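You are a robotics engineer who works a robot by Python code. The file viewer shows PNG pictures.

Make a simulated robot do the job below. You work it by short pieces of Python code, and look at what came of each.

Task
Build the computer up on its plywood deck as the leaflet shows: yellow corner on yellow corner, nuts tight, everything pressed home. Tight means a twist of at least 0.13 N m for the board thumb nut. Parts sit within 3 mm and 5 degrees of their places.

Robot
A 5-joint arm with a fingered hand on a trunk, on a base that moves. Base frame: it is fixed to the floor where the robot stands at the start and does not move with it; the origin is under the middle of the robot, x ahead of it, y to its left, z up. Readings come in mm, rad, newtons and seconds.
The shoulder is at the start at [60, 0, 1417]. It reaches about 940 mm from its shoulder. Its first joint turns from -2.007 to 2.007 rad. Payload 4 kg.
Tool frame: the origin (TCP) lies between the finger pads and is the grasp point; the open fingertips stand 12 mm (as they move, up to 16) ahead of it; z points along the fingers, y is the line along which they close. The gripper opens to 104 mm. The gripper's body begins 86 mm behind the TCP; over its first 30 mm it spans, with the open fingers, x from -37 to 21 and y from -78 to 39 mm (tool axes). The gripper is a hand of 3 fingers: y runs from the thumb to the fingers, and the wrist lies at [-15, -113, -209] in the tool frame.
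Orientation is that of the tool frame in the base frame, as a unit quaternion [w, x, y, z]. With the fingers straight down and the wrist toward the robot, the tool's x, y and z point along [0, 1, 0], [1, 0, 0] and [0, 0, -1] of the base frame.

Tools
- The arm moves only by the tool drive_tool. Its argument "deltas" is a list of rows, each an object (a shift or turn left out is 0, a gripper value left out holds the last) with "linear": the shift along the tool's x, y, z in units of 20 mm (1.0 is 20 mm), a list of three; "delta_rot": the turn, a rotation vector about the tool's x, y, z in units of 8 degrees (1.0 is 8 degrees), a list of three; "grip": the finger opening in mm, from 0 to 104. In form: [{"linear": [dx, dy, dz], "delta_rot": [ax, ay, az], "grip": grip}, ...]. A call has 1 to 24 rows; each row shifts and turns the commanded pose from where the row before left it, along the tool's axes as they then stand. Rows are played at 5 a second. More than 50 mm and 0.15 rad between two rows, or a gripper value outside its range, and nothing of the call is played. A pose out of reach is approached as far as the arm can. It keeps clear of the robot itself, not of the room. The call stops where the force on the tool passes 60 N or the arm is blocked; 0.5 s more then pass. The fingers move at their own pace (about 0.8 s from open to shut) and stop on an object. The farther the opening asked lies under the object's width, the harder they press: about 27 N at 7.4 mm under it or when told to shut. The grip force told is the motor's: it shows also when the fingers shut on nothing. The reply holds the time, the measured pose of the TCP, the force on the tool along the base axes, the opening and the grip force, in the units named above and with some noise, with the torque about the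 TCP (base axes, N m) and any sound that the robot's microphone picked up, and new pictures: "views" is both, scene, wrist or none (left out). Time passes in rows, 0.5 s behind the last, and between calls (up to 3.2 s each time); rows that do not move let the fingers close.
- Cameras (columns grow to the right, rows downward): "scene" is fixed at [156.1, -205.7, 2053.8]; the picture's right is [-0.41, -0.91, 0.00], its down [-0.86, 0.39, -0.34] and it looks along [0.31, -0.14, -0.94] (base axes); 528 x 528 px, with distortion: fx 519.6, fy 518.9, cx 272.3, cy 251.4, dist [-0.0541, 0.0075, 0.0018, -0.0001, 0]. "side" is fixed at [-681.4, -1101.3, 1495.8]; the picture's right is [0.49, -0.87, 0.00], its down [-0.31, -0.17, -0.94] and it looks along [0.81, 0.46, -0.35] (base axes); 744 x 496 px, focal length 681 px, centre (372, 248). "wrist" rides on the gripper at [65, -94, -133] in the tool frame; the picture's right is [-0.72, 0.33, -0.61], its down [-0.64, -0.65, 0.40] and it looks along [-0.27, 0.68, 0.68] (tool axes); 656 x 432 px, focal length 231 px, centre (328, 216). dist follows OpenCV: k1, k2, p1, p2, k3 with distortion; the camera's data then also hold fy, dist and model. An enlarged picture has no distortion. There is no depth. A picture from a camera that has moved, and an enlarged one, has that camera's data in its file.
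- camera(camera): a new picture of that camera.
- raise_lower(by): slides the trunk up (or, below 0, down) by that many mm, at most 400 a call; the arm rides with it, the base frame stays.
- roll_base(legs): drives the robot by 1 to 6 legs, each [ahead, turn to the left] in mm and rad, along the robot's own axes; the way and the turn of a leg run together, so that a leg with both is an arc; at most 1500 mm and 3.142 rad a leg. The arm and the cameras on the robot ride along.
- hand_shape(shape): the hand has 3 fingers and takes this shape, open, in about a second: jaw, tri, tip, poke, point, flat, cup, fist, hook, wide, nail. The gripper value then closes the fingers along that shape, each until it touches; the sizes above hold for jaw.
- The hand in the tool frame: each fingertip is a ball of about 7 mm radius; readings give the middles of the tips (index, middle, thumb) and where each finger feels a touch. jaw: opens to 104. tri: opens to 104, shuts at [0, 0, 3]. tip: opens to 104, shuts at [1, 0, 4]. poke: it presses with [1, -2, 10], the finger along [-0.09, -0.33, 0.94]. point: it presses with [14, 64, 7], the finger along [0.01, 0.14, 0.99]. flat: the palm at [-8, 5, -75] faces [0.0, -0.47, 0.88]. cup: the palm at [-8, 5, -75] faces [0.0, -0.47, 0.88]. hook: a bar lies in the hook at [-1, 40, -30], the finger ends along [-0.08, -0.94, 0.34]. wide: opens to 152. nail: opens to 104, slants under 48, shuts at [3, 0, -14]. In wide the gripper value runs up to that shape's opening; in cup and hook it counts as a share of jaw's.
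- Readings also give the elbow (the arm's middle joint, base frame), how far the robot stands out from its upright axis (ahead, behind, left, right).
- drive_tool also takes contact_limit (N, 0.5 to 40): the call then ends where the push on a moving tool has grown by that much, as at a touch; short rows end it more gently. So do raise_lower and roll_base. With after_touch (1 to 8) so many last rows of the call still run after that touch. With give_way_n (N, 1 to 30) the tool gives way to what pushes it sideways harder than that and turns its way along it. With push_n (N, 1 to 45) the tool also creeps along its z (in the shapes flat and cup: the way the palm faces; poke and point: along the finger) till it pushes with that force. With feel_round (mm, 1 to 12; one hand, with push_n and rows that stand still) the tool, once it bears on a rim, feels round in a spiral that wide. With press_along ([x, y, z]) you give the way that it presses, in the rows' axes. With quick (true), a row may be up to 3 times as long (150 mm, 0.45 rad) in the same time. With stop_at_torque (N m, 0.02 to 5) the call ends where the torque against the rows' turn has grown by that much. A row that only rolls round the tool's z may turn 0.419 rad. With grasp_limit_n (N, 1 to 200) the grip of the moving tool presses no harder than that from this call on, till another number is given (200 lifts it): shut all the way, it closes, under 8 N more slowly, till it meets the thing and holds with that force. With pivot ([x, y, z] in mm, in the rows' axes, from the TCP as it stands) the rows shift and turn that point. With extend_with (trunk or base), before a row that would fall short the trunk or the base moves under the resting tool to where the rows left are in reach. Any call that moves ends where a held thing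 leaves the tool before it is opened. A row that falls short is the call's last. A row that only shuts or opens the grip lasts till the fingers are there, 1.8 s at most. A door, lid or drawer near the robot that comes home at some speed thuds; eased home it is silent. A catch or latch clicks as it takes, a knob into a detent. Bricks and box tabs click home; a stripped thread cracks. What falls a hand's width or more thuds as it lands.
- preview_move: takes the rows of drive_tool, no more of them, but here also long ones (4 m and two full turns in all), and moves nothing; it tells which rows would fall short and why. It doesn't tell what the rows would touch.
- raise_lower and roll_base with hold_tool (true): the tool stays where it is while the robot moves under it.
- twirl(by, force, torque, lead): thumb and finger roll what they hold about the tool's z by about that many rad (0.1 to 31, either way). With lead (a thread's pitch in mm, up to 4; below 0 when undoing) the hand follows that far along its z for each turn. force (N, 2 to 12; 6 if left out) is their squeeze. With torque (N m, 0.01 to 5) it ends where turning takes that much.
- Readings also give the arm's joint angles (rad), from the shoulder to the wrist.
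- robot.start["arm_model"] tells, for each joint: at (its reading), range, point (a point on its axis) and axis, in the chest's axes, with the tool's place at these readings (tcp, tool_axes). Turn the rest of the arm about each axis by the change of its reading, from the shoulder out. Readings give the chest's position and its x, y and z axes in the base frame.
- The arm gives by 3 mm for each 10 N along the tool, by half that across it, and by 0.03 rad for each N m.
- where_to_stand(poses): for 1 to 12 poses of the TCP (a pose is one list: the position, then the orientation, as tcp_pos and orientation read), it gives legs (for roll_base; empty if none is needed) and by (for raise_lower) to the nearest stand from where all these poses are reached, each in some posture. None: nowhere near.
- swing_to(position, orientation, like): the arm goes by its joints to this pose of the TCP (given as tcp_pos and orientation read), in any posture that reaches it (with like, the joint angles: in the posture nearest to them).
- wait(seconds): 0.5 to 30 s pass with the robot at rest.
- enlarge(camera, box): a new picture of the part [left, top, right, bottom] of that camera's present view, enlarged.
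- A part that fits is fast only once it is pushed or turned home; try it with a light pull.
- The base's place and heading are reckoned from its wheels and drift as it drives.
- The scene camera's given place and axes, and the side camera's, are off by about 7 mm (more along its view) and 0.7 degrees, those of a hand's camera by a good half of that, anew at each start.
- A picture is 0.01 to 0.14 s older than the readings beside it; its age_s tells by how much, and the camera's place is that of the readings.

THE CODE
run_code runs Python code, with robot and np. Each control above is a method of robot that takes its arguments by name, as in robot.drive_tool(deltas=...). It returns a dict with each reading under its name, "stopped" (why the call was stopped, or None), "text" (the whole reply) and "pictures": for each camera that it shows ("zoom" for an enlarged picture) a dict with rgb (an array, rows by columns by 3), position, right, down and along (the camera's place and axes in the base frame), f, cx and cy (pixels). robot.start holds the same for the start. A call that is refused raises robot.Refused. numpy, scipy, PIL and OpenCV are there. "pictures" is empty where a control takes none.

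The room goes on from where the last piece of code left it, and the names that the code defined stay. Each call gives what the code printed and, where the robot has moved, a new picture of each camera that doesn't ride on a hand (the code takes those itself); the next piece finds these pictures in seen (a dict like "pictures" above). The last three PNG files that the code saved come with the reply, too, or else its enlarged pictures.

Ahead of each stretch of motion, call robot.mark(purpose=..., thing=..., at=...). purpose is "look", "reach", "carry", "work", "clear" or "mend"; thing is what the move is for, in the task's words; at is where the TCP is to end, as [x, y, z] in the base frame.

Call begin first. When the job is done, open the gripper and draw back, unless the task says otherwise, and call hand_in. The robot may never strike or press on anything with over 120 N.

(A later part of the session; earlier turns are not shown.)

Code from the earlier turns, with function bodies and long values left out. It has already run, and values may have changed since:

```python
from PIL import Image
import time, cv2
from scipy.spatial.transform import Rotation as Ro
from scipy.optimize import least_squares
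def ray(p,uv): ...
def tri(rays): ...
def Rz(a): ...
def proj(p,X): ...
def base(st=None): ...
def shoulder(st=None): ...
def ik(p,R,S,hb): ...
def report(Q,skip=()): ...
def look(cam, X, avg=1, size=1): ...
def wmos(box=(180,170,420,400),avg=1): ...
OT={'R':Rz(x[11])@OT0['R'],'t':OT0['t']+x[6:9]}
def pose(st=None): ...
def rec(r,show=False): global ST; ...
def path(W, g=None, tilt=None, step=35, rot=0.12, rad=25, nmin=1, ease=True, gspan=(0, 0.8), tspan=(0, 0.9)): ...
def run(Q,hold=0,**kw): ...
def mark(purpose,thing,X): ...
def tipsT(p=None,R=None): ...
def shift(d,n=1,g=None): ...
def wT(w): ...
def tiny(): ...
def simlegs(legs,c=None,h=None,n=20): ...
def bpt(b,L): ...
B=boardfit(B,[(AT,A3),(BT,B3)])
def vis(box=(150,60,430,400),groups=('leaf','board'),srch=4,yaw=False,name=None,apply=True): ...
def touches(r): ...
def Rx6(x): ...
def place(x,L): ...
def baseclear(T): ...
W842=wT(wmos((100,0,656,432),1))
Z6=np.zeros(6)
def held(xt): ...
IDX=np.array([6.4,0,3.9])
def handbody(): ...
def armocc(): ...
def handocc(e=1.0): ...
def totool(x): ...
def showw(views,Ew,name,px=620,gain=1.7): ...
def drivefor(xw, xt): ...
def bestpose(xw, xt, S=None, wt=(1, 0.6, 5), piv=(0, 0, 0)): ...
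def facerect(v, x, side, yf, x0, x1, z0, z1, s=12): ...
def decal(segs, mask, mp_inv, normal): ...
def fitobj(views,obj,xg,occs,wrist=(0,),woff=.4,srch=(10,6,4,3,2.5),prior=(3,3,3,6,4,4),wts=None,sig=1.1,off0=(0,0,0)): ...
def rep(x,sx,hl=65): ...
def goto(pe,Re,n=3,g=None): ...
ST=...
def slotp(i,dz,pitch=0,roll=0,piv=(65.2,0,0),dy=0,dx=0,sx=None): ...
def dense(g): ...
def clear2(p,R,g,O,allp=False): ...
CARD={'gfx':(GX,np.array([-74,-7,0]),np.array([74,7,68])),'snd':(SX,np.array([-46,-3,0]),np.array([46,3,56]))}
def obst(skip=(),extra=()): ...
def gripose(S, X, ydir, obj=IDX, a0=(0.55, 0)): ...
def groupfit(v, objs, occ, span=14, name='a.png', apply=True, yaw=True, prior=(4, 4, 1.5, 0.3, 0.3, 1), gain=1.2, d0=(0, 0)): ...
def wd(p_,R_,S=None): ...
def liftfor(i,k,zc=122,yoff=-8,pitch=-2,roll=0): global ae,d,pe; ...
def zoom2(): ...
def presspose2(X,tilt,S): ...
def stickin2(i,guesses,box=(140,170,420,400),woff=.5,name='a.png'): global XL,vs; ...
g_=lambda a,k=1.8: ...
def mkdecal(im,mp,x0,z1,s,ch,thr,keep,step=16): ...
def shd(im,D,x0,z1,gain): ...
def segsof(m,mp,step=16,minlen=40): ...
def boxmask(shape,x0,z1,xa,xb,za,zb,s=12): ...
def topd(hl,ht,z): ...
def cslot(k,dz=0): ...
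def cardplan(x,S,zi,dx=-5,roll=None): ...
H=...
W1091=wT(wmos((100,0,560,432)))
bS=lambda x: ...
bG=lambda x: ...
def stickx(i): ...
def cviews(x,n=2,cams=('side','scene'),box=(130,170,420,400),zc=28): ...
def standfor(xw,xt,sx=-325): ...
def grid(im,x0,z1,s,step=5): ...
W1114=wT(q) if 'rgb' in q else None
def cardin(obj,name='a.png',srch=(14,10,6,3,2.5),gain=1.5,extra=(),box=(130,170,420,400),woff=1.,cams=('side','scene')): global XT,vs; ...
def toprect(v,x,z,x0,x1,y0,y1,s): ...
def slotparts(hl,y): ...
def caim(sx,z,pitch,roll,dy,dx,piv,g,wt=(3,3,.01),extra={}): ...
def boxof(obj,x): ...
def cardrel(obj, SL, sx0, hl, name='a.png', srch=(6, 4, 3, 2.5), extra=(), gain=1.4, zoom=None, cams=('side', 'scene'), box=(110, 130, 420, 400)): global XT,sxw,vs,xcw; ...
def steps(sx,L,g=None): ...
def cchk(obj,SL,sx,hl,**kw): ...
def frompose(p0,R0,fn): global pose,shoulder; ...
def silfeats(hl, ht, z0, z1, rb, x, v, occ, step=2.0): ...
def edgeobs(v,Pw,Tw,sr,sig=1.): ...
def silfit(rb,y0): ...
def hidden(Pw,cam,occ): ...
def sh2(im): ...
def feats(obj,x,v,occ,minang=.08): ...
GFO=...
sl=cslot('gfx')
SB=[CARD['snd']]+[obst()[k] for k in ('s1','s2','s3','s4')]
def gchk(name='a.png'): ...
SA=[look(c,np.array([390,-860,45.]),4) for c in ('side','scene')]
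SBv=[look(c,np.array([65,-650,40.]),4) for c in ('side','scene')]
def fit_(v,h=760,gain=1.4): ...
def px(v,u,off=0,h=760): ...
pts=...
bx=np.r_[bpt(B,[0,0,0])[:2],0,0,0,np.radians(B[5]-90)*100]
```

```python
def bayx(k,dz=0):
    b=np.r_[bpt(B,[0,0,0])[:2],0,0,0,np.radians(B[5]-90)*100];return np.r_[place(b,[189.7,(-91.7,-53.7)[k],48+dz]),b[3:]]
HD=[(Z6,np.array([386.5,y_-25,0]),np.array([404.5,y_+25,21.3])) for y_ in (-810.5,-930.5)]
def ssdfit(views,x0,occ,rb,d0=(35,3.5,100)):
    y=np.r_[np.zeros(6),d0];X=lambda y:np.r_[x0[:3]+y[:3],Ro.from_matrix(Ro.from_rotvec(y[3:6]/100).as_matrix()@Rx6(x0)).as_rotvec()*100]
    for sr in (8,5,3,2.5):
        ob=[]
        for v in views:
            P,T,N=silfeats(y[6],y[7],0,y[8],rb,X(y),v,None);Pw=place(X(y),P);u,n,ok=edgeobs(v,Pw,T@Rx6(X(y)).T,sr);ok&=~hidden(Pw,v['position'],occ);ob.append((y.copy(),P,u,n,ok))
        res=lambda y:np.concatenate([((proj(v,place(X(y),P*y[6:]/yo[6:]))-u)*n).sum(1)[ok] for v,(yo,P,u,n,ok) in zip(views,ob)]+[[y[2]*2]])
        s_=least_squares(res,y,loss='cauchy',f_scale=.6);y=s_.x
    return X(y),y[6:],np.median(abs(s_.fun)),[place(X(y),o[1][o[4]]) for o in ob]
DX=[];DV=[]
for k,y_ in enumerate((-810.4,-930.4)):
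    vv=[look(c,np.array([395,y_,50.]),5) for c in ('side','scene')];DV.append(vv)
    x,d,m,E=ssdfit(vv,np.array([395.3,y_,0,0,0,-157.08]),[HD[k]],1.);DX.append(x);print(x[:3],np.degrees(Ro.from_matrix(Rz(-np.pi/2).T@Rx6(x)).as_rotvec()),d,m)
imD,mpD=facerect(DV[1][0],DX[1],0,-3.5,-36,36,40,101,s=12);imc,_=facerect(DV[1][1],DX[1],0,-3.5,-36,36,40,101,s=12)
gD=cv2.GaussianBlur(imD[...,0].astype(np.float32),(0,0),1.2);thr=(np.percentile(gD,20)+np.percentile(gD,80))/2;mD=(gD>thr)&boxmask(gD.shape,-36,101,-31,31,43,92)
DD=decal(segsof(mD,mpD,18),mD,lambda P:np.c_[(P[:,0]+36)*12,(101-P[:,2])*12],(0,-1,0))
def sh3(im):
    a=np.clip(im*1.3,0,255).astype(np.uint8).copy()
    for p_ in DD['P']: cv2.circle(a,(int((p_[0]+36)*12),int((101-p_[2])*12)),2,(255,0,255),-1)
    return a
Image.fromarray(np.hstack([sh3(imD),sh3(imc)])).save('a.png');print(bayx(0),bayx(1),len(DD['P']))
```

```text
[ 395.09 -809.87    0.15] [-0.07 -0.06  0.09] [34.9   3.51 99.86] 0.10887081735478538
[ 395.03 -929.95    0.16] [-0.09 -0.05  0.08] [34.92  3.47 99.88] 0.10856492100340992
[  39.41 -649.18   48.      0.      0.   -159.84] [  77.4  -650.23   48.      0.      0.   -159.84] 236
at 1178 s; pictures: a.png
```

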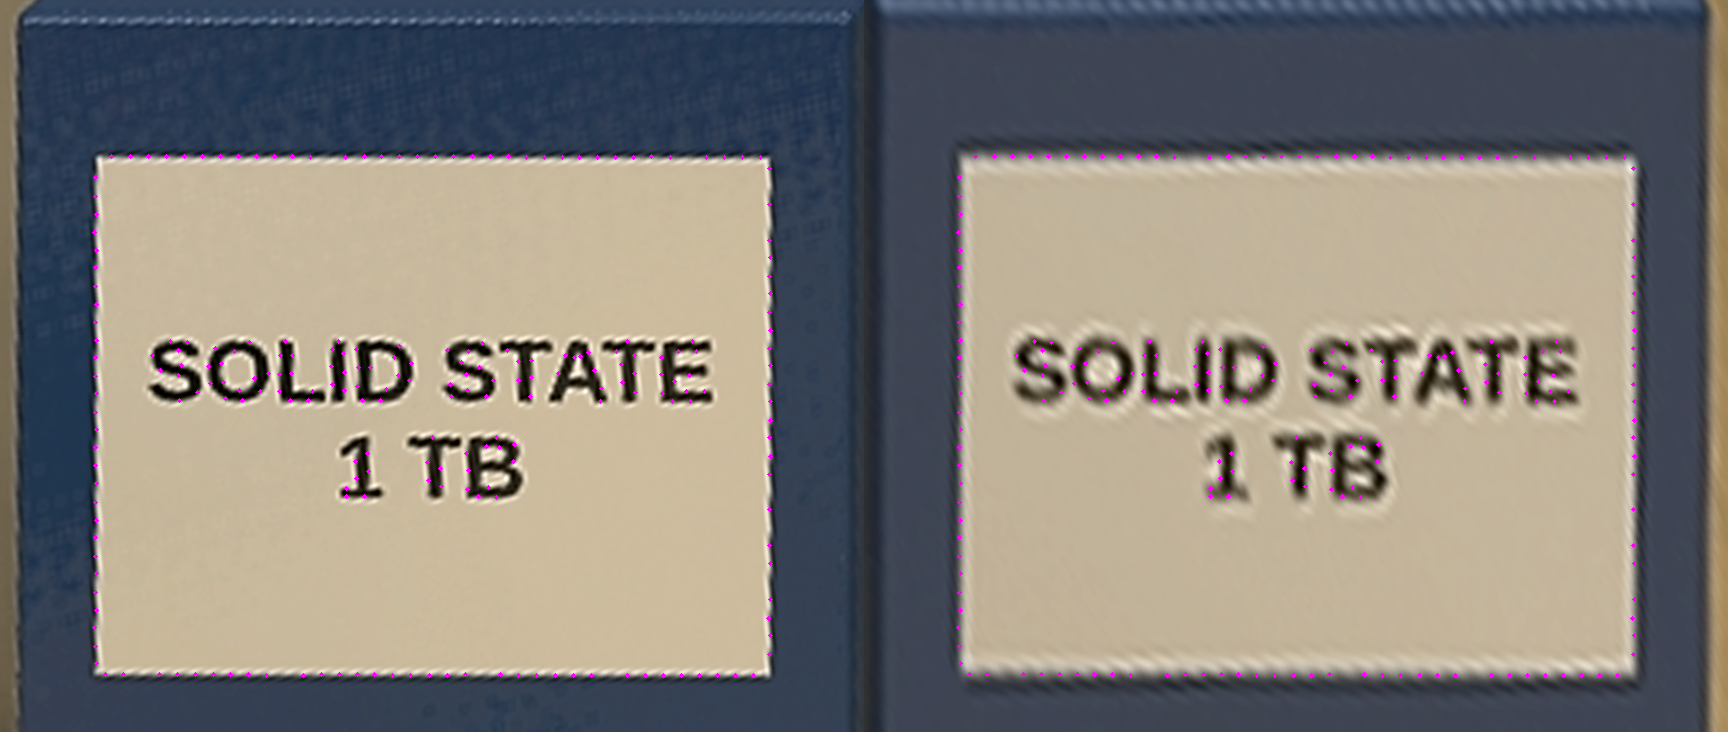

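```python
SDO=dict(sil=(34.91,3.49,0,99.87,1.),parts=[([-34.91,-3.49,0],[34.91,3.49,99.87])],bevel=[1.],decals=[DD])
def bayobj(k):
    o=-38*k;return dict(parts=[([-42.9,o-16,-26],[42.7,o-4,0]),([-35.5,o+4,-26],[42.7,o+34,0]),([-42.9,o+42,-26],[42.7,o+53.9,0]),([-42.9,o-4,-26],[-35.5,o+42,0]),([35.5,o-4,-26],[42.7,o+4,0]),([35.5,o+34,-26],[42.7,o+42,0])],bevel=[.15]*6,decals=[])
bD=lambda x:(x,np.array([-35,-3.5,0]),np.array([35,3.5,100]))
CARD['gfx']=(cslot('gfx',-6.4),np.array([-74,-7.5,0]),np.array([74,7.5,68.2]));CARD['wall']=(Z6,np.array([463,-2000,0]),np.array([500,500,900]))
CARD['ssd']=bD(DX[0]);CARD['ssd2']=bD(DX[1])
lx=np.r_[262,-506.5,4,0,np.arctan2(151,261)*100,0];CARD['leaf']=(lx,np.array([0,-211,0]),np.array([3,211,302]))
def ssdplan(x,S,zi=77,dx=-5.6): return gripose(S,place(x,[dx,0,zi]),Rx6(x)[:,1],IDX,(-.25,0))
for k,sy in ((0,-620),(0,-660),(1,-745)):
    S=np.array([-313,sy,442.]);p,R,a=ssdplan(DX[k],S);K=ik(p,R,S,-np.pi/2);xt=((DX[k][:3]-p)@R,R.T@Rx6(DX[k]))
    print(k,sy,np.degrees(a),K[0],round(K[2]),((p+np.array([[6,0,4],[-11,0,4],[0,0,3.]])@R.T-DX[k][:3])@Rx6(DX[k]))[:,[0,2]].round(1).tolist(),clear2(p,R,17,obst(('ssd','ssd2')[k:k+1]),True))
    for dz in (30,-26):
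        xw=bayx(k,dz);Sn=standfor(xw,xt,-313);pe,Re,ae,er=bestpose(xw,xt,Sn);K=ik(pe,Re,Sn,-np.pi/2);O=obst(('bay',))
        if k: O['d1']=bD(bayx(0,-26))
        print('   ',Sn[:2],K[0],round(K[2]),clear2(pe,Re,12,O,True))
print([ (j['range']) for j in robot.start['arm_model']['joints']] if 'joints' in robot.start['arm_model'] else robot.start['arm_model'].keys())
tiny()
```

```text
0 -620 [-11.87   0.07] [-1.31  1.26  1.07  0.13 -0.34] 635 [[-5.2, 77.0], [11.5, 80.5], [0.5, 79.2]] [('wall', (15.7, 11)), ('leaf', (43.8, 28)), ('ssd2', (67.3, 7))]
    [-313.   -545.65] [-1.28  0.5   2.59 -0.63 -0.33] 261 [('psu', (99.6, 0)), ('gfx', (114.5, 0)), ('board', (122.3, 0))]
    [-313.   -545.65] [-1.28  0.73  2.53 -0.79 -0.33] 282 [('psu', (58.0, 9)), ('deck', (70.2, 0)), ('board', (78.4, 0))]
0 -660 [-9.55  0.07] [-1.36  1.24  1.12  0.12 -0.27] 627 [[-5.2, 77.0], [11.6, 79.8], [0.6, 78.9]] [('wall', (15.7, 11)), ('leaf', (45.8, 28)), ('ssd2', (67.2, 7))]
    [-313.   -567.15] [-1.33  0.5   2.6  -0.62 -0.27] 257 [('psu', (99.6, 0)), ('gfx', (114.5, 0)), ('board', (122.3, 0))]
    [-313.   -567.15] [-1.33  0.73  2.54 -0.79 -0.27] 278 [('psu', (57.5, 9)), ('deck', (70.2, 0)), ('board', (78.4, 0))]
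1 -745 [-11.57   0.09] [-1.31  1.26  1.08  0.13 -0.33] 634 [[-5.2, 77.0], [11.5, 80.4], [0.5, 79.2]] [('wall', (15.7, 11)), ('ssd', (66.4, 4)), ('table', (69.7, 0))]
    [-313.   -538.23] [-1.28  0.53  2.47 -0.54 -0.33] 299 [('d1', (32.5, 14)), ('psu', (84.1, 0)), ('gfx', (114.1, 0))]
    [-313.   -538.23] [-1.28  0.74  2.41 -0.68 -0.33] 317 [('d1', (1.2, 43)), ('psu', (31.9, 0)), ('deck', (70.2, 0))]
dict_keys(['at', 'range', 'point', 'axis', 'slides', 'tcp', 'tool_axes'])
at 1178 s; pictures: t.png
```

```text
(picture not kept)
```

```python
print(robot.start['arm_model']['range']);H=dense(12);print(H[[14,15,16,17,18,19,20,38,39,40,41,42,43,44,45,46]].round(1).tolist())
for zi in (80,84,87):
    S=np.array([-313,-745,442.]);p,R,a=ssdplan(DX[1],S,zi);xt=((DX[1][:3]-p)@R,R.T@Rx6(DX[1]));xw=bayx(1,-27.5);Sn=standfor(xw,xt,-313);pe,Re,ae,er=bestpose(xw,xt,Sn);O=obst(('bay',));O['d1']=bD(bayx(0,-26));print(zi,[clear2(pe,Re,g,O)[1] for g in (3.5,12)])
tiny()
```

```text
[[-1.95477, 1.95477], [-0.31416, 2.70526], [0.0, 0.0], [0.03491, 2.56563], [0.0, 0.0], [-2.00713, 2.00713], [-3.00197, 3.00197]]
Traceback (most recent call last):
  File "code497", line 1, in <module>
    print(robot.start['arm_model']['range']);H=dense(12);print(H[[14,15,16,17,18,19,20,38,39,40,41,42,43,44,45,46]].round(1).tolist())
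                                                               ~^^^^^^^^^^^^^^^^^^^^^^^^^^^^^^^^^^^^^^^^^^^^^^^^^^^
IndexError: index 46 is out of bounds for axis 0 with size 46
at 1178 s; pictures: none, as the robot has not moved
```

```python
H=dense(12);print(H[[14,15,16,17,18,19,20,38,39,40,41,42,43,44,45]].round(1).tolist())
for zi in (80,84,87):
    S=np.array([-313,-745,442.]);p,R,a=ssdplan(DX[1],S,zi);xt=((DX[1][:3]-p)@R,R.T@Rx6(DX[1]));xw=bayx(1,-27.5);Sn=standfor(xw,xt,-313);pe,Re,ae,er=bestpose(xw,xt,Sn);O=obst(('bay',));O['d1']=bD(bayx(0,-26));print(zi,[clear2(pe,Re,g,O)[1] for g in (3.5,12)])
for k,sy,zi in ((0,-620,77),(0,-590,77),(1,-745,84)):
    S=np.array([-312,sy,502.]);p,R,a=ssdplan(DX[k],S,zi);K=ik(p,R,S,-np.pi/2);xt=((DX[k][:3]-p)@R,R.T@Rx6(DX[k]));print(k,sy,np.degrees(a),K[0],round(K[2]))
    for dz in (30,3):
        xw=bayx(k,dz);Sn=standfor(xw,xt,-312);Sn[2]=502;pe,Re,ae,er=bestpose(xw,xt,Sn);K=ik(pe,Re,Sn,-np.pi/2);print('   ',Sn[:2],K[0],round(K[2]))
print(ST['trunk travel left (down, up)']);tiny()
```

```text
[[0.0, -14.0, 3.0, 8.2], [0.0, -17.0, -7.0, 8.3], [0.0, -21.5, -17.0, 9.0], [0.0, -31.0, -35.0, 11.0], [0.0, -38.0, -52.0, 14.0], [0.0, -52.0, -92.0, 22.0], [10.0, 12.0, -88.0, 14.0], [-12.8, 38.1, -22.2, 8.8], [-13.0, 40.0, -36.8, 9.0], [-13.0, 36.6, -56.2, 9.0], [0.0, -15.5, -2.0, 8.2], [0.0, -19.2, -12.0, 8.6], [0.0, -26.2, -26.0, 10.0], [0.0, -34.5, -43.5, 12.5], [0.0, -45.0, -72.0, 18.0]]
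80 [(4.6, 43), (2.3, 43)]
84 [(7.4, 43), (4.7, 16)]
87 [(9.7, 16), (5.9, 16)]
0 -620 [-11.88   0.07] [-1.31  1.41  0.95  0.1  -0.34] 651
    [-312.  -545.8] [-1.28  0.75  2.52 -0.8  -0.33] 283
    [-312.  -545.8] [-1.28  0.86  2.48 -0.87 -0.33] 297
0 -590 [-13.64   0.07] [-1.27  1.44  0.9   0.12 -0.38] 657
    [-312.   -529.64] [-1.24  0.75  2.51 -0.81 -0.38] 286
    [-312.   -529.64] [-1.24  0.86  2.47 -0.87 -0.38] 300
1 -745 [-11.59   0.09] [-1.31  1.39  0.98  0.1  -0.33] 648
    [-312.   -538.37] [-1.28  0.73  2.42 -0.68 -0.33] 315
    [-312.   -538.37] [-1.28  0.83  2.38 -0.74 -0.33] 327
[-815.0, 175.0]
at 1178 s; pictures: t.png
```

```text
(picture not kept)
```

```python
p,R=pose();mark('clear','graphics card',p+[0,0,90])
Q=steps(sl,[[.5,.8,3],[.5,.8,3],[.4,.8,2.6],[0,.7,1.2],[0,.6,3],[0,0,7],[0,0,12]],g=[None,None,None,15,15,15,17])
r=run(Q,grasp_limit_n=13);print(r['stopped'],touches(r),[l for l in r['text'].split('\n') if 'heard' in l],((tipsT()-sl[:3])@Rx6(sl)).round(1))
if not r['stopped']:
    r=rec(robot.raise_lower(by=70));print(shoulder())
vs=[look('side',sl[:3]+[0,0,25],2),look('scene',sl[:3]+[0,0,25],2),wT(wmos((100,60,430,400),1))];sb=[(sl,np.array([-47,-3.85,-7]),np.array([47,3.85,0])),CARD['snd']]+SB+handocc()+handbody()
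x,off,inf,Ew=fitobj(vs,GFO,cslot('gfx',-6.4),[sb,sb+armocc(),sb],wrist=(2,),woff=2,srch=(10,6,3,2.5));print(*rep(x,sl,42.45),inf);showw(vs,Ew,'a.png',px=660,gain=1.5)
```

```text
T [  78.98 -455.86  116.43] ypp [ -3.44 -31.27  -7.71] F [-0.23  0.49 -0.1 ] gap 17.4 gf 0.0 stops so far: 1
None None [] [[ -8.6  17.9  69.2]
 [  6.8  15.   78.6]
 [ -1.4 -14.5  72. ]]
T [  79.28 -456.12  185.17] ypp [ -3.45 -31.27  -7.71] F [0.69 0.14 0.  ] gap 17.3 gf 0.1 stops so far: 1
[-310.95 -174.44  511.44]
centre [ 0.04 -0.14 -6.56] front [-42.41  -0.24  -6.6 ] rear [42.49 -0.03 -6.51] rot [-0.41 -0.06  0.14] ([(328, 307, 0.29), (348, 312, 0.31), (415, 394, 0.3)], array([0.08, 0.09, 0.09, 0.15, 0.15, 0.09]))
at 1182 s; pictures: scene, side, a.png
```

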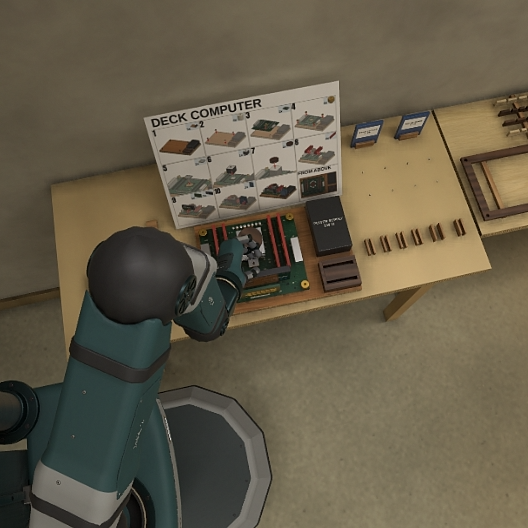

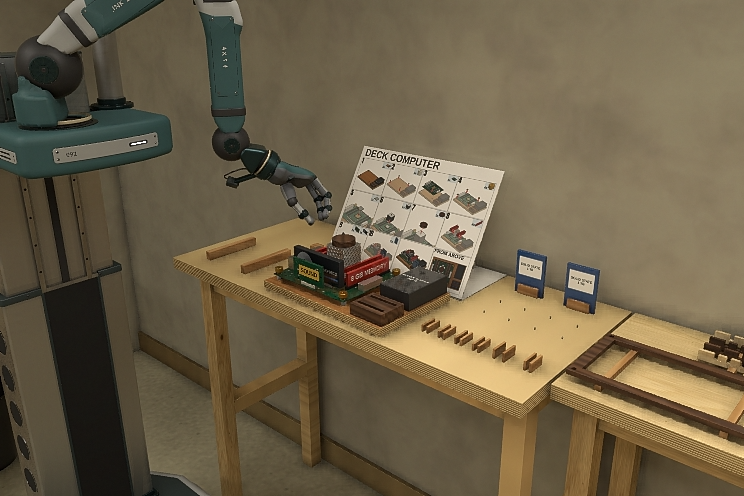

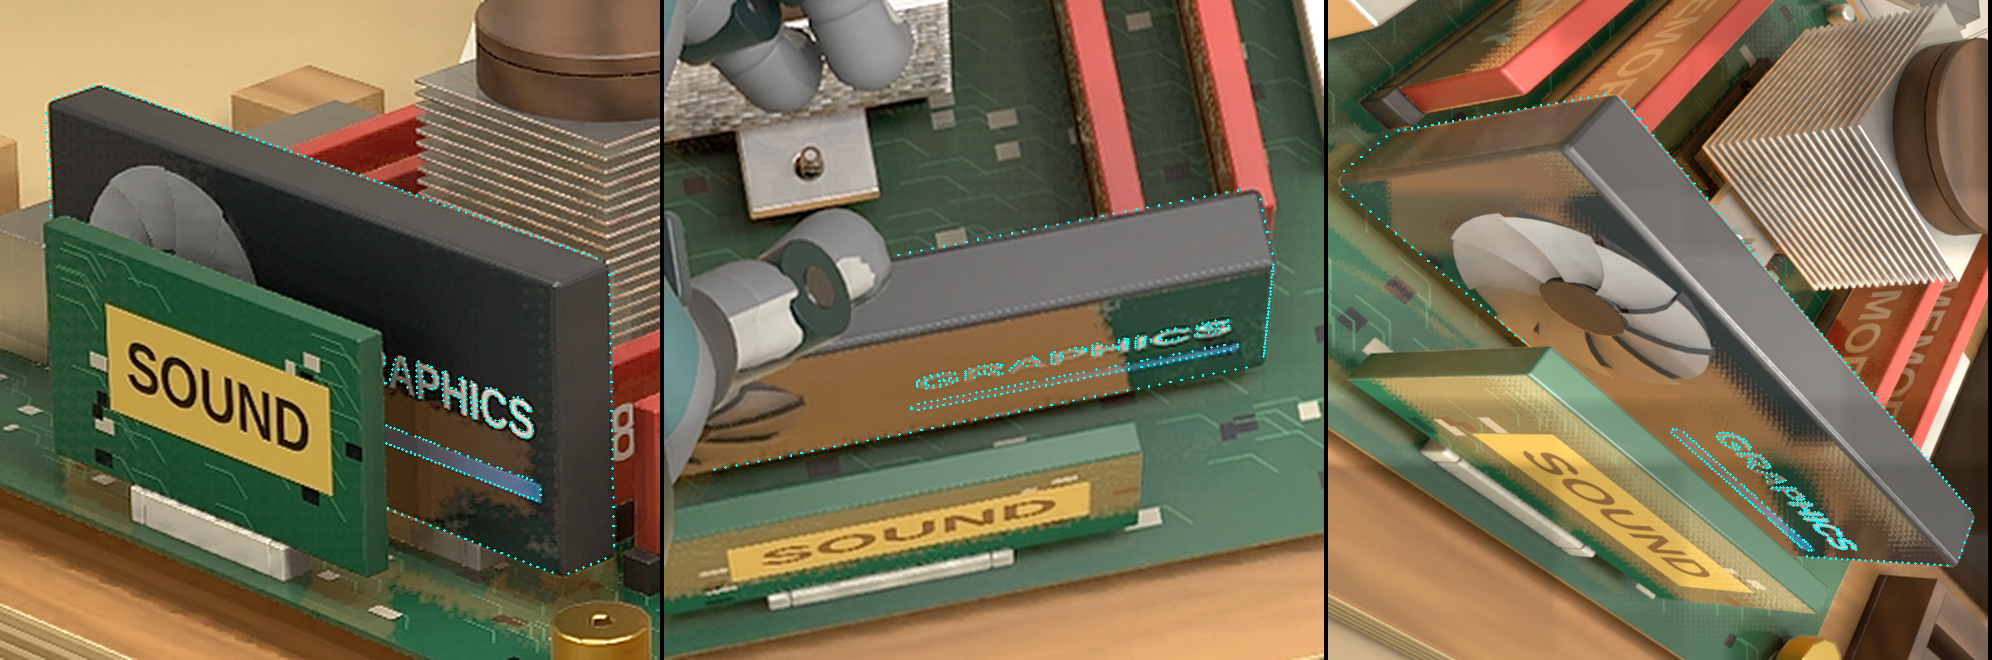

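```python
q=vis((100,0,480,330),srch=12,yaw=True);d=float(shoulder()[1]+610);print(d,base(),baseclear(simlegs([[d,0]])))
pD,RD,aD=ssdplan(DX[0],np.array([-313,-610,511.]),77);mark('reach','first SSD',pD)
r=rec(robot.roll_base(legs=[[round(d,1),0]]));print(r['stopped'],shoulder())
w=wT(wmos((100,0,560,432),1));HO=handocc()+handbody()
groupfit(w,[(SDO,DX[0],[HD[0]]),(SDO,DX[1],[HD[1]])],HO,span=16,apply=False,prior=(6,6,3,.3,.3,1))
```

```text
n 200 inl 200 med px 0.4 sd [0.12 0.17 0.24] [0.02 0.04 0.02]
moved [ 1.35 -1.05  0.85] [0.24 0.22 0.01] S [-309.66 -175.57  512.29]
434.42914259980324 (array([-309.24, -115.62,  512.29]), np.float64(-1.5782568059003255)) {'legL': 49, 'legR': 236, 'bin': 527, 'wall': 429}
T [  84.99 -895.78  187.14] ypp [ -2.94 -31.4   -7.83] F [0.46 0.82 0.7 ] gap 17.3 gf 0.1 stops so far: 1
None [-311.62 -614.31  512.89]
seen shift [ 7.01 -2.43  1.93] turn [-0.16 -0.04  0.24] n 761 760 0.29 tcp moves [-6.96  3.22 -1.75]
at 1185 s; pictures: scene, side, a.png
```

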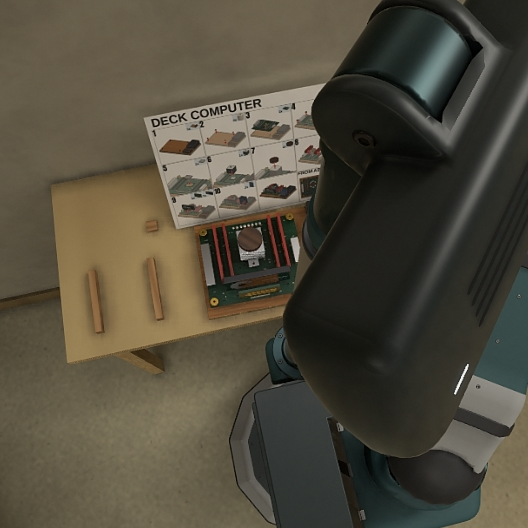

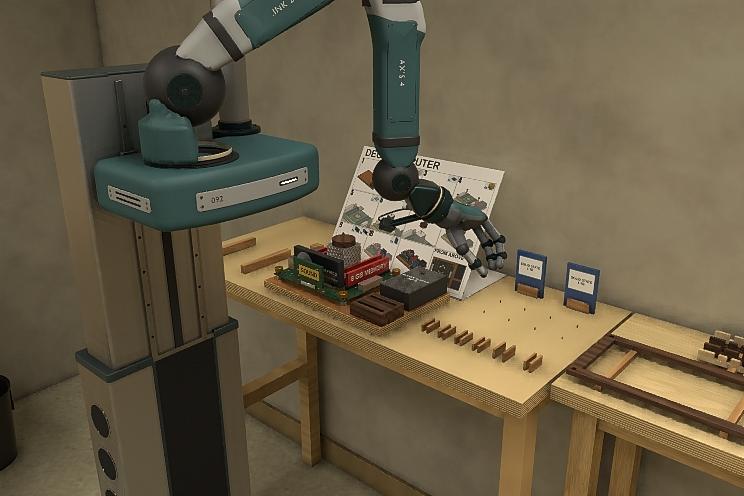

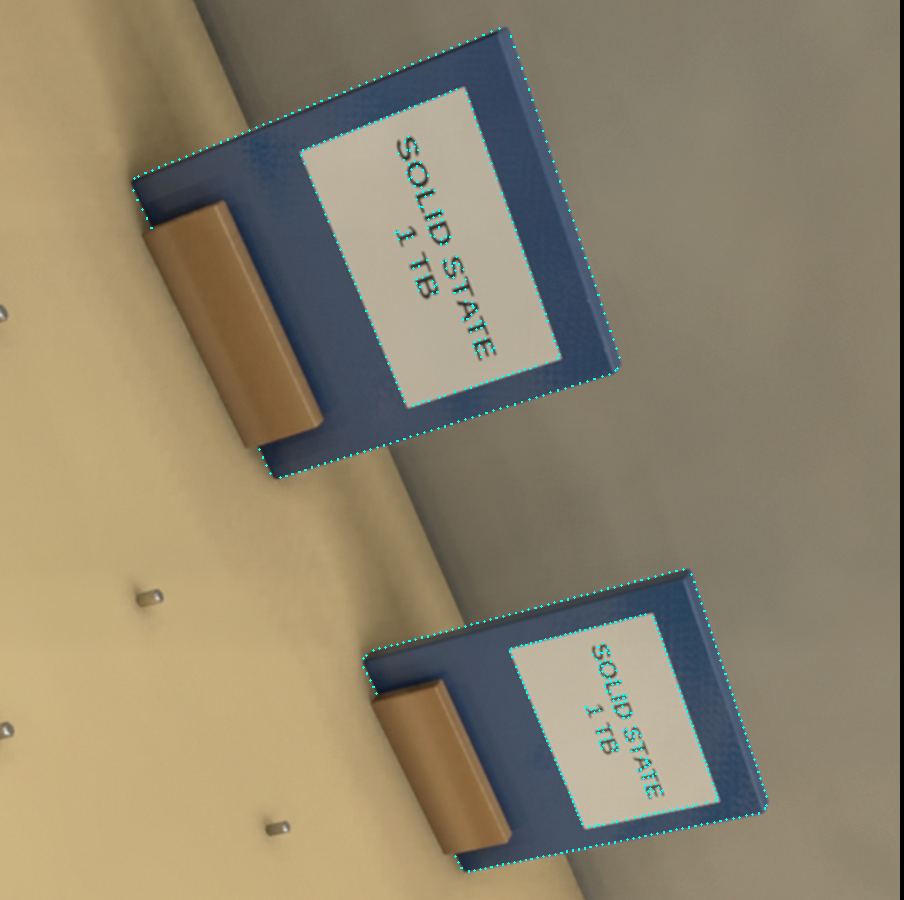

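```python
groupfit(w,[(SDO,DX[0],[HD[0]]),(SDO,DX[1],[HD[1]])],HO,span=16,name=None,prior=(6,6,3,.3,.3,1))
S=shoulder();pD,RD,aD=ssdplan(DX[0],S,77);print(pD,np.degrees(aD),ik(pD,RD,S,base()[1]))
ph=pD+[0,0,42];Q=path([ph+[-22,-4,26],ph],tilt=aD,step=38,rad=30,tspan=(0,.8));report(Q);print(min(clear2(q_[0],q_[1],17.3,obst())[1] for q_ in Q),min((clear2(q_[0],q_[1],17.3,{'l':CARD['leaf']})[1] for q_ in Q)))
mark('reach','first SSD',pD);r=run(Q,hold=1)
w=wT(wmos((100,100,460,432),1));HO=handocc()+handbody()
groupfit(w,[(SDO,DX[0],[HD[0]]),(SDO,DX[1],[HD[1]])],HO,span=8,apply=False)
```

```text
seen shift [ 7.01 -2.43  1.93] turn [-0.16 -0.04  0.24] n 761 760 0.29 tcp moves [-6.96  3.22 -1.75]
T [  78.03 -892.56  185.38] [ -3.18 -31.4   -7.83] S [-317.42 -609.46  511.14]
[ 395.19 -809.61   82.32] [-12.41   0.07] (array([-1.3 ,  1.47,  0.87,  0.13, -0.35]), array([  10.93, -702.66,  508.6 ]), np.float64(661.1134789083638))
rows 11 clear (11.6, 'ssd', 0, 10) | q (array([-1.3 ,  0.85,  0.97, -0.89, -0.69]), array([-1.01,  1.35,  2.25,  0.14, -0.35]), 648)
(15.1, 0) (49.7, 23)
T [ 394.46 -809.11  123.93] ypp [  0.14 -12.34   0.31] F [ 0.21 -0.29 -0.4 ] gap 17.3 gf 0.1 stops so far: 1
seen shift [0.1  0.51 0.72] turn [-0.19 -0.23  0.09] n 672 656 0.29 tcp moves [ 0.49 -0.92 -0.53]
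at 1187 s; pictures: scene, side, a.png
```

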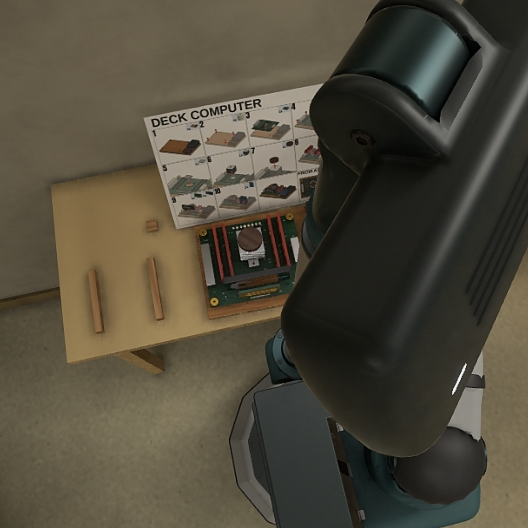

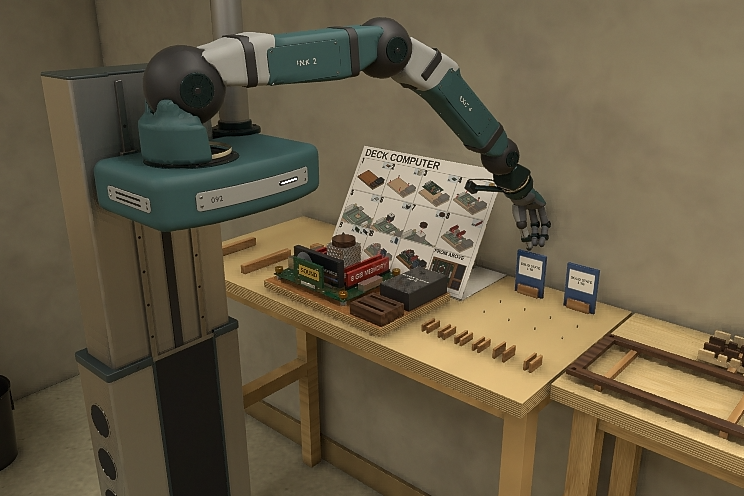

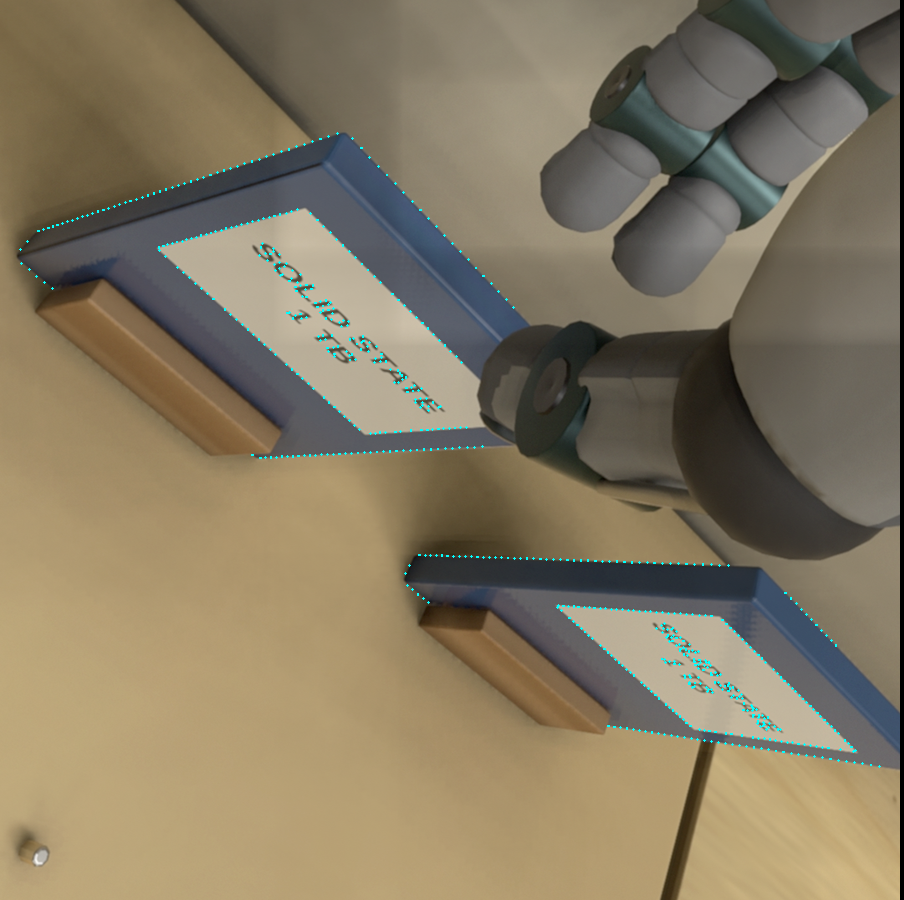

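```python
OT['t']=OT['t']+np.array([.4,-.8,-.5])
S=shoulder();pD,RD,aD=ssdplan(DX[0],S,77)
r=run(goto(pD,RD,4),hold=1,contact_limit=4);print(r['stopped'],touches(r));tp=(tipsT()-DX[0][:3])@Rx6(DX[0]);print(tp.round(1))
if not r['stopped'] and abs((tp[0,1]+tp[2,1])/2+.3)<2.2:
    r=rec(robot.drive_tool(deltas=[{'grip':0},{},{}],grasp_limit_n=13));print(touches(r),((tipsT()-DX[0][:3])@Rx6(DX[0])).round(1))
BXD=(120,130,420,400)
vs=cviews(DX[0],box=BXD,zc=50,cams=('side',));HO=handocc()+handbody()
x,off,inf,Ew=fitobj(vs,SDO,DX[0],[HO+[HD[0]],HO+[HD[0]]],srch=(20,12,6,3,2.5),woff=1.);print(x[:3],np.degrees(Ro.from_matrix(Rz(-np.pi/2).T@Rx6(x)).as_rotvec()),off,inf);showw(vs,Ew,'a.png',px=760,gain=1.5);XT=totool(x+np.r_[off,0,0,0]);print(XT[0],np.degrees(Ro.from_matrix(XT[1]).as_euler('xyz')))
```

```text
T [ 394.3  -809.67   82.32] ypp [  0.05 -12.4   -0.15] F [-0.09 -0.3   0.6 ] gap 17.3 gf 0.1 stops so far: 1
None None
[[ -5.7  15.5  77.3]
 [ 11.2  14.7  81.2]
 [  0.3 -17.9  78.9]]
T [ 393.87 -809.55   81.76] ypp [  0.05 -12.4   -0.15] F [-0.09 -0.3  -0.5 ] gap 4.3 gf 12.9 mean force: [0.04, -0.23, 0.05] touch: [[5.5, 2.1, 4.6], [-10.4, 1.9, 3.8], [0.2, -5.1, 2.2]] stops so far: 1
[[5.5, 2.1, 4.6], [-10.4, 1.9, 3.8], [0.2, -5.1, 2.2]] [[ -6.    5.8  76.3]
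 [ 11.4   6.   80.3]
 [  1.  -11.4  80.2]]
[ 393.86 -809.46    1.31] [ 0.76  0.51 -0.32] [-0.55  0.41  0.26] ([(146, 132, 0.34), (304, 303, 0.13)], array([0.74, 0.41, 0.34, 0.15, 0.2 , 0.22]))
[17.72 -0.77 78.21] [-179.47  -12.91 -179.62]
at 1191 s; pictures: scene, side, a.png
```

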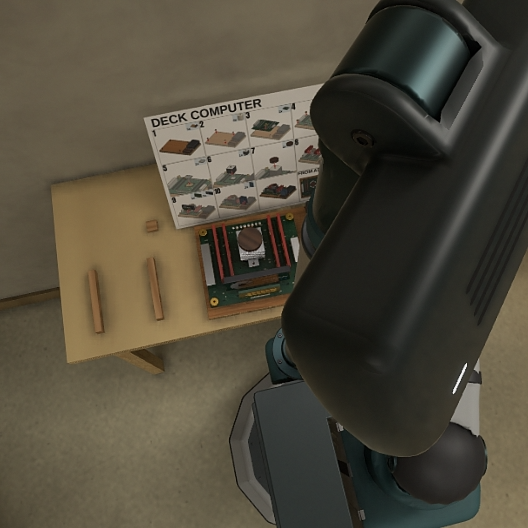

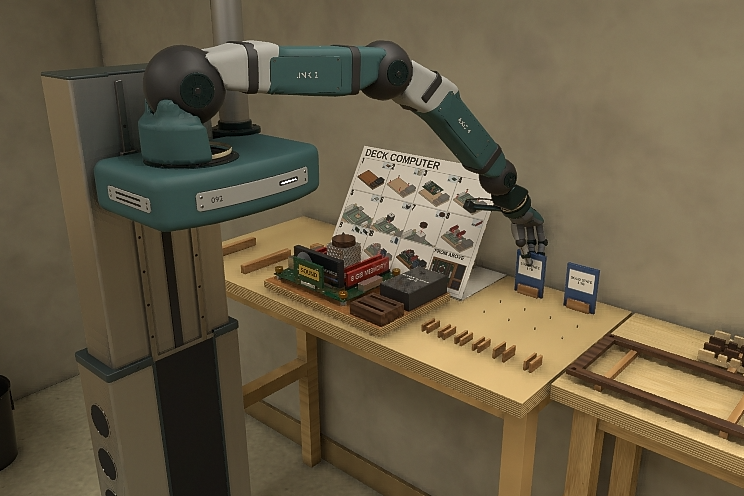

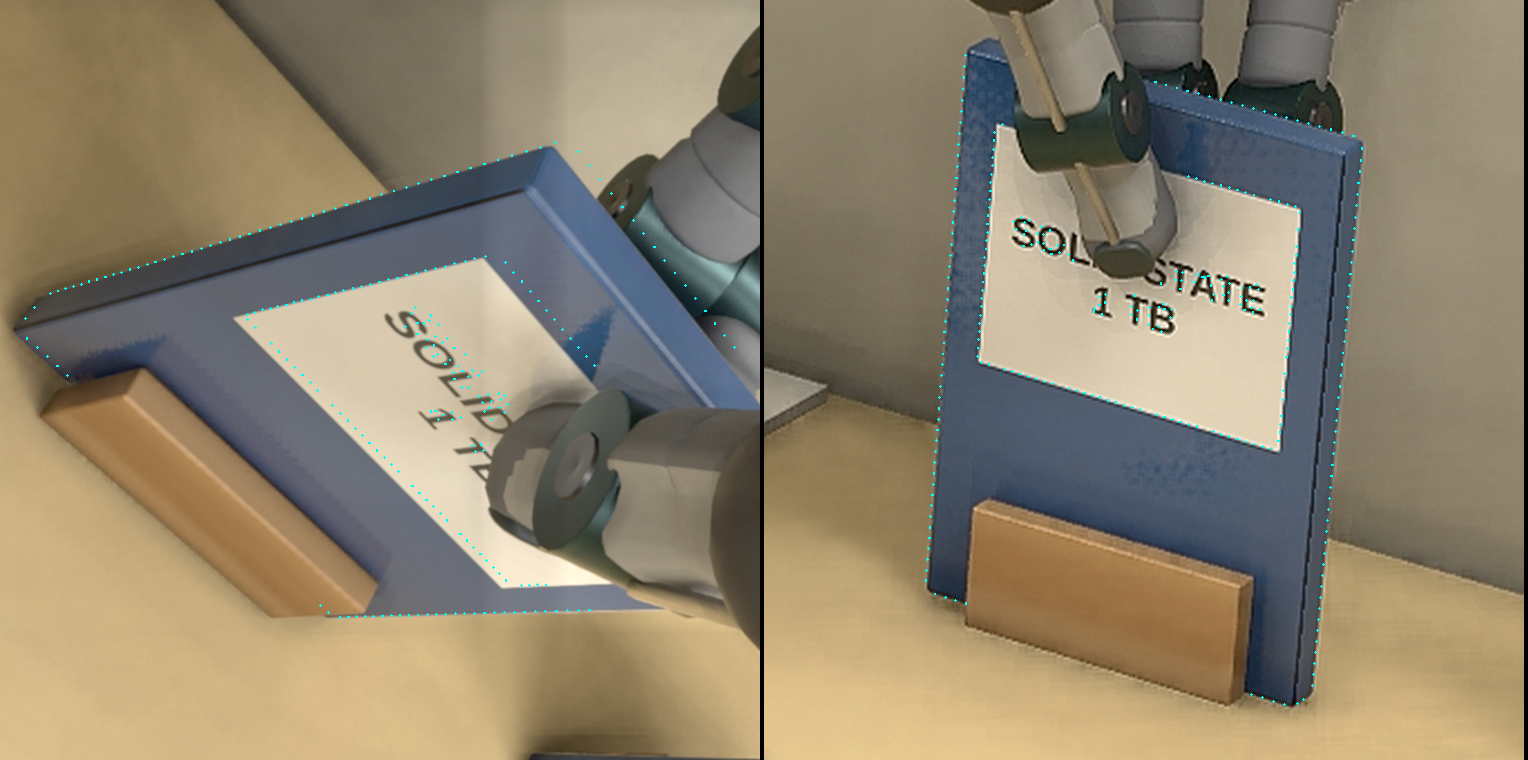

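```python
def wfit(obj,xg,w,occ,piv=78):
    best=None;Rg=Rx6(xg)
    for dy,rl in ((0,0),(-2,0),(2,0),(0,2.5),(0,-2.5)):
        Rn=Rg@Ro.from_euler('x',rl,degrees=True).as_matrix();c_=place(xg,[0,dy,piv]);x0=np.r_[c_-Rn@[0,0,piv],Ro.from_matrix(Rn).as_rotvec()*100]
        x,_,inf,E=fitobj([w],obj,x0,[occ],srch=(24,14,8,4,2.5),woff=.01)
        if best is None or inf[0][0][1]>best[2][0][0][1]: best=(x,E,inf)
        if inf[0][0][1]>.8*len(E[0][0]): break
    return best
x,E,inf=wfit(SDO,DX[0],vs[0],HO+[HD[0]]);print(x[:3],np.degrees(Ro.from_matrix(Rz(-np.pi/2).T@Rx6(x)).as_rotvec()),inf,len(E[0][0]));XT=totool(x);print(XT[0],np.degrees(Ro.from_matrix(XT[1]).as_euler('xyz')))
CARD['ssd']=(Z6,np.array([386.5,-835,0]),np.array([404.5,-785,21.3]))
def carryplan(k,pitch,zb=76):
    xw=slotp(0,3,pitch,0,piv=(0,0,0),dy=0,dx=0,sx=bayx(k));d,Sn=drivefor(xw,XT);pe,Re,ae,er=bestpose(xw,XT,Sn);pc=pe-(Sn-shoulder())+[4,0,zb-51];print('drive',d,pe,np.degrees(ae),pc,ik(pc,Re,shoulder(),base()[1])[0]);return pe,ae,pc
pe,ae,pc=carryplan(0,-1.5);p,R=pose()
Q=shift([0,0,6])+path([p+[0,0,32],p+[-20,4,80],pc],tilt=ae,step=36,rad=40,tspan=(.25,.9));print([np.round(q_[0]).tolist() for q_ in Q[:6]]);report(Q,('ssd',))
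mark('carry','first SSD',pe);r=run(Q,grasp_limit_n=13);print(r['stopped'],touches(r))
q=vis((100,0,480,330),srch=18,yaw=True);q=vis((100,0,480,330),srch=4,yaw=True)
w=wT(wmos(BXD,1));HO=handocc()+handbody();xg=held(XT);x,E,inf=wfit(SDO,xg,w,HO);print((x-xg)[:3],np.degrees(Ro.from_matrix(Rx6(xg).T@Rx6(x)).as_rotvec()),inf);XT=totool(x)
x,off,Ew=cardin(SDO,srch=(10,6,3,2.5),box=BXD,cams=('side',))
```

```text
[ 393.28 -808.95   -0.44] [ 0.83  0.5  -0.29] ([(240, 234, 0.28)], array([0.15, 0.15, 0.27, 0.16, 0.2 , 0.2 ])) 242
[18.24 -0.8  80.15] [-179.4   -12.9  -179.64]
drive -91.43822225195397 [  41.25 -646.96  133.16] [-14.4    0.69] [  44.9  -738.4   158.16] [-1.23  0.79  2.46 -0.79 -0.41]
[[394.0, -810.0, 88.0], [394.0, -809.0, 101.0], [385.0, -808.0, 135.0], [360.0, -803.0, 158.0], [326.0, -796.0, 161.0], [291.0, -789.0, 161.0]]
rows 14 clear (27.9, 'wall', 11, 0) | q (array([-1.3 ,  0.79,  0.91, -0.79, -0.41]), array([-1.23,  1.44,  2.46,  0.11, -0.35]), 656)
T [  45.99 -738.68  159.36] ypp [ -0.84 -14.4    0.77] F [ 0.83  1.54 -0.5 ] gap 4.3 gf 13.1 touch: [[6.2, 2.6, 4.1], [-10.6, 1.8, 2.8], [-0.2, -4.7, 1.9]] stops so far: 1
None [[6.2, 2.6, 4.1], [-10.6, 1.8, 2.8], [-0.2, -4.7, 1.9]]
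n 86 inl 86 med px 0.39 sd [0.23 0.67 0.66] [0.05 0.1  0.08]
moved [1.75 0.85 1.97] [0.06 0.12 0.01] S [-314.49 -609.04  513.11]
n 86 inl 86 med px 0.39 sd [0.23 0.67 0.66] [0.05 0.1  0.08]
moved [-0. -0.  0.] [0.06 0.12 0.  ] S [-314.5  -609.04  513.11]
[-2.76  0.67  0.1 ] [-1.89  0.42 -0.8 ] ([(271, 261, 0.29)], array([0.11, 0.14, 0.24, 0.13, 0.13, 0.17]))
[  42.96 -740.03   78.21] [ -2.39   0.78 -91.99] off [0.15 0.6  0.91] ([(271, 258, 0.27), (323, 320, 0.12)], array([0.61, 0.5 , 0.34, 0.11, 0.11, 0.14]))
slip [ 0.06 -0.03 -0.16] [ 0.01  0.07 -0.01]
[18.85 -3.51 80.11] [ 178.48  -13.36 -178.81]
at 1194 s; pictures: scene, side, a.png
```

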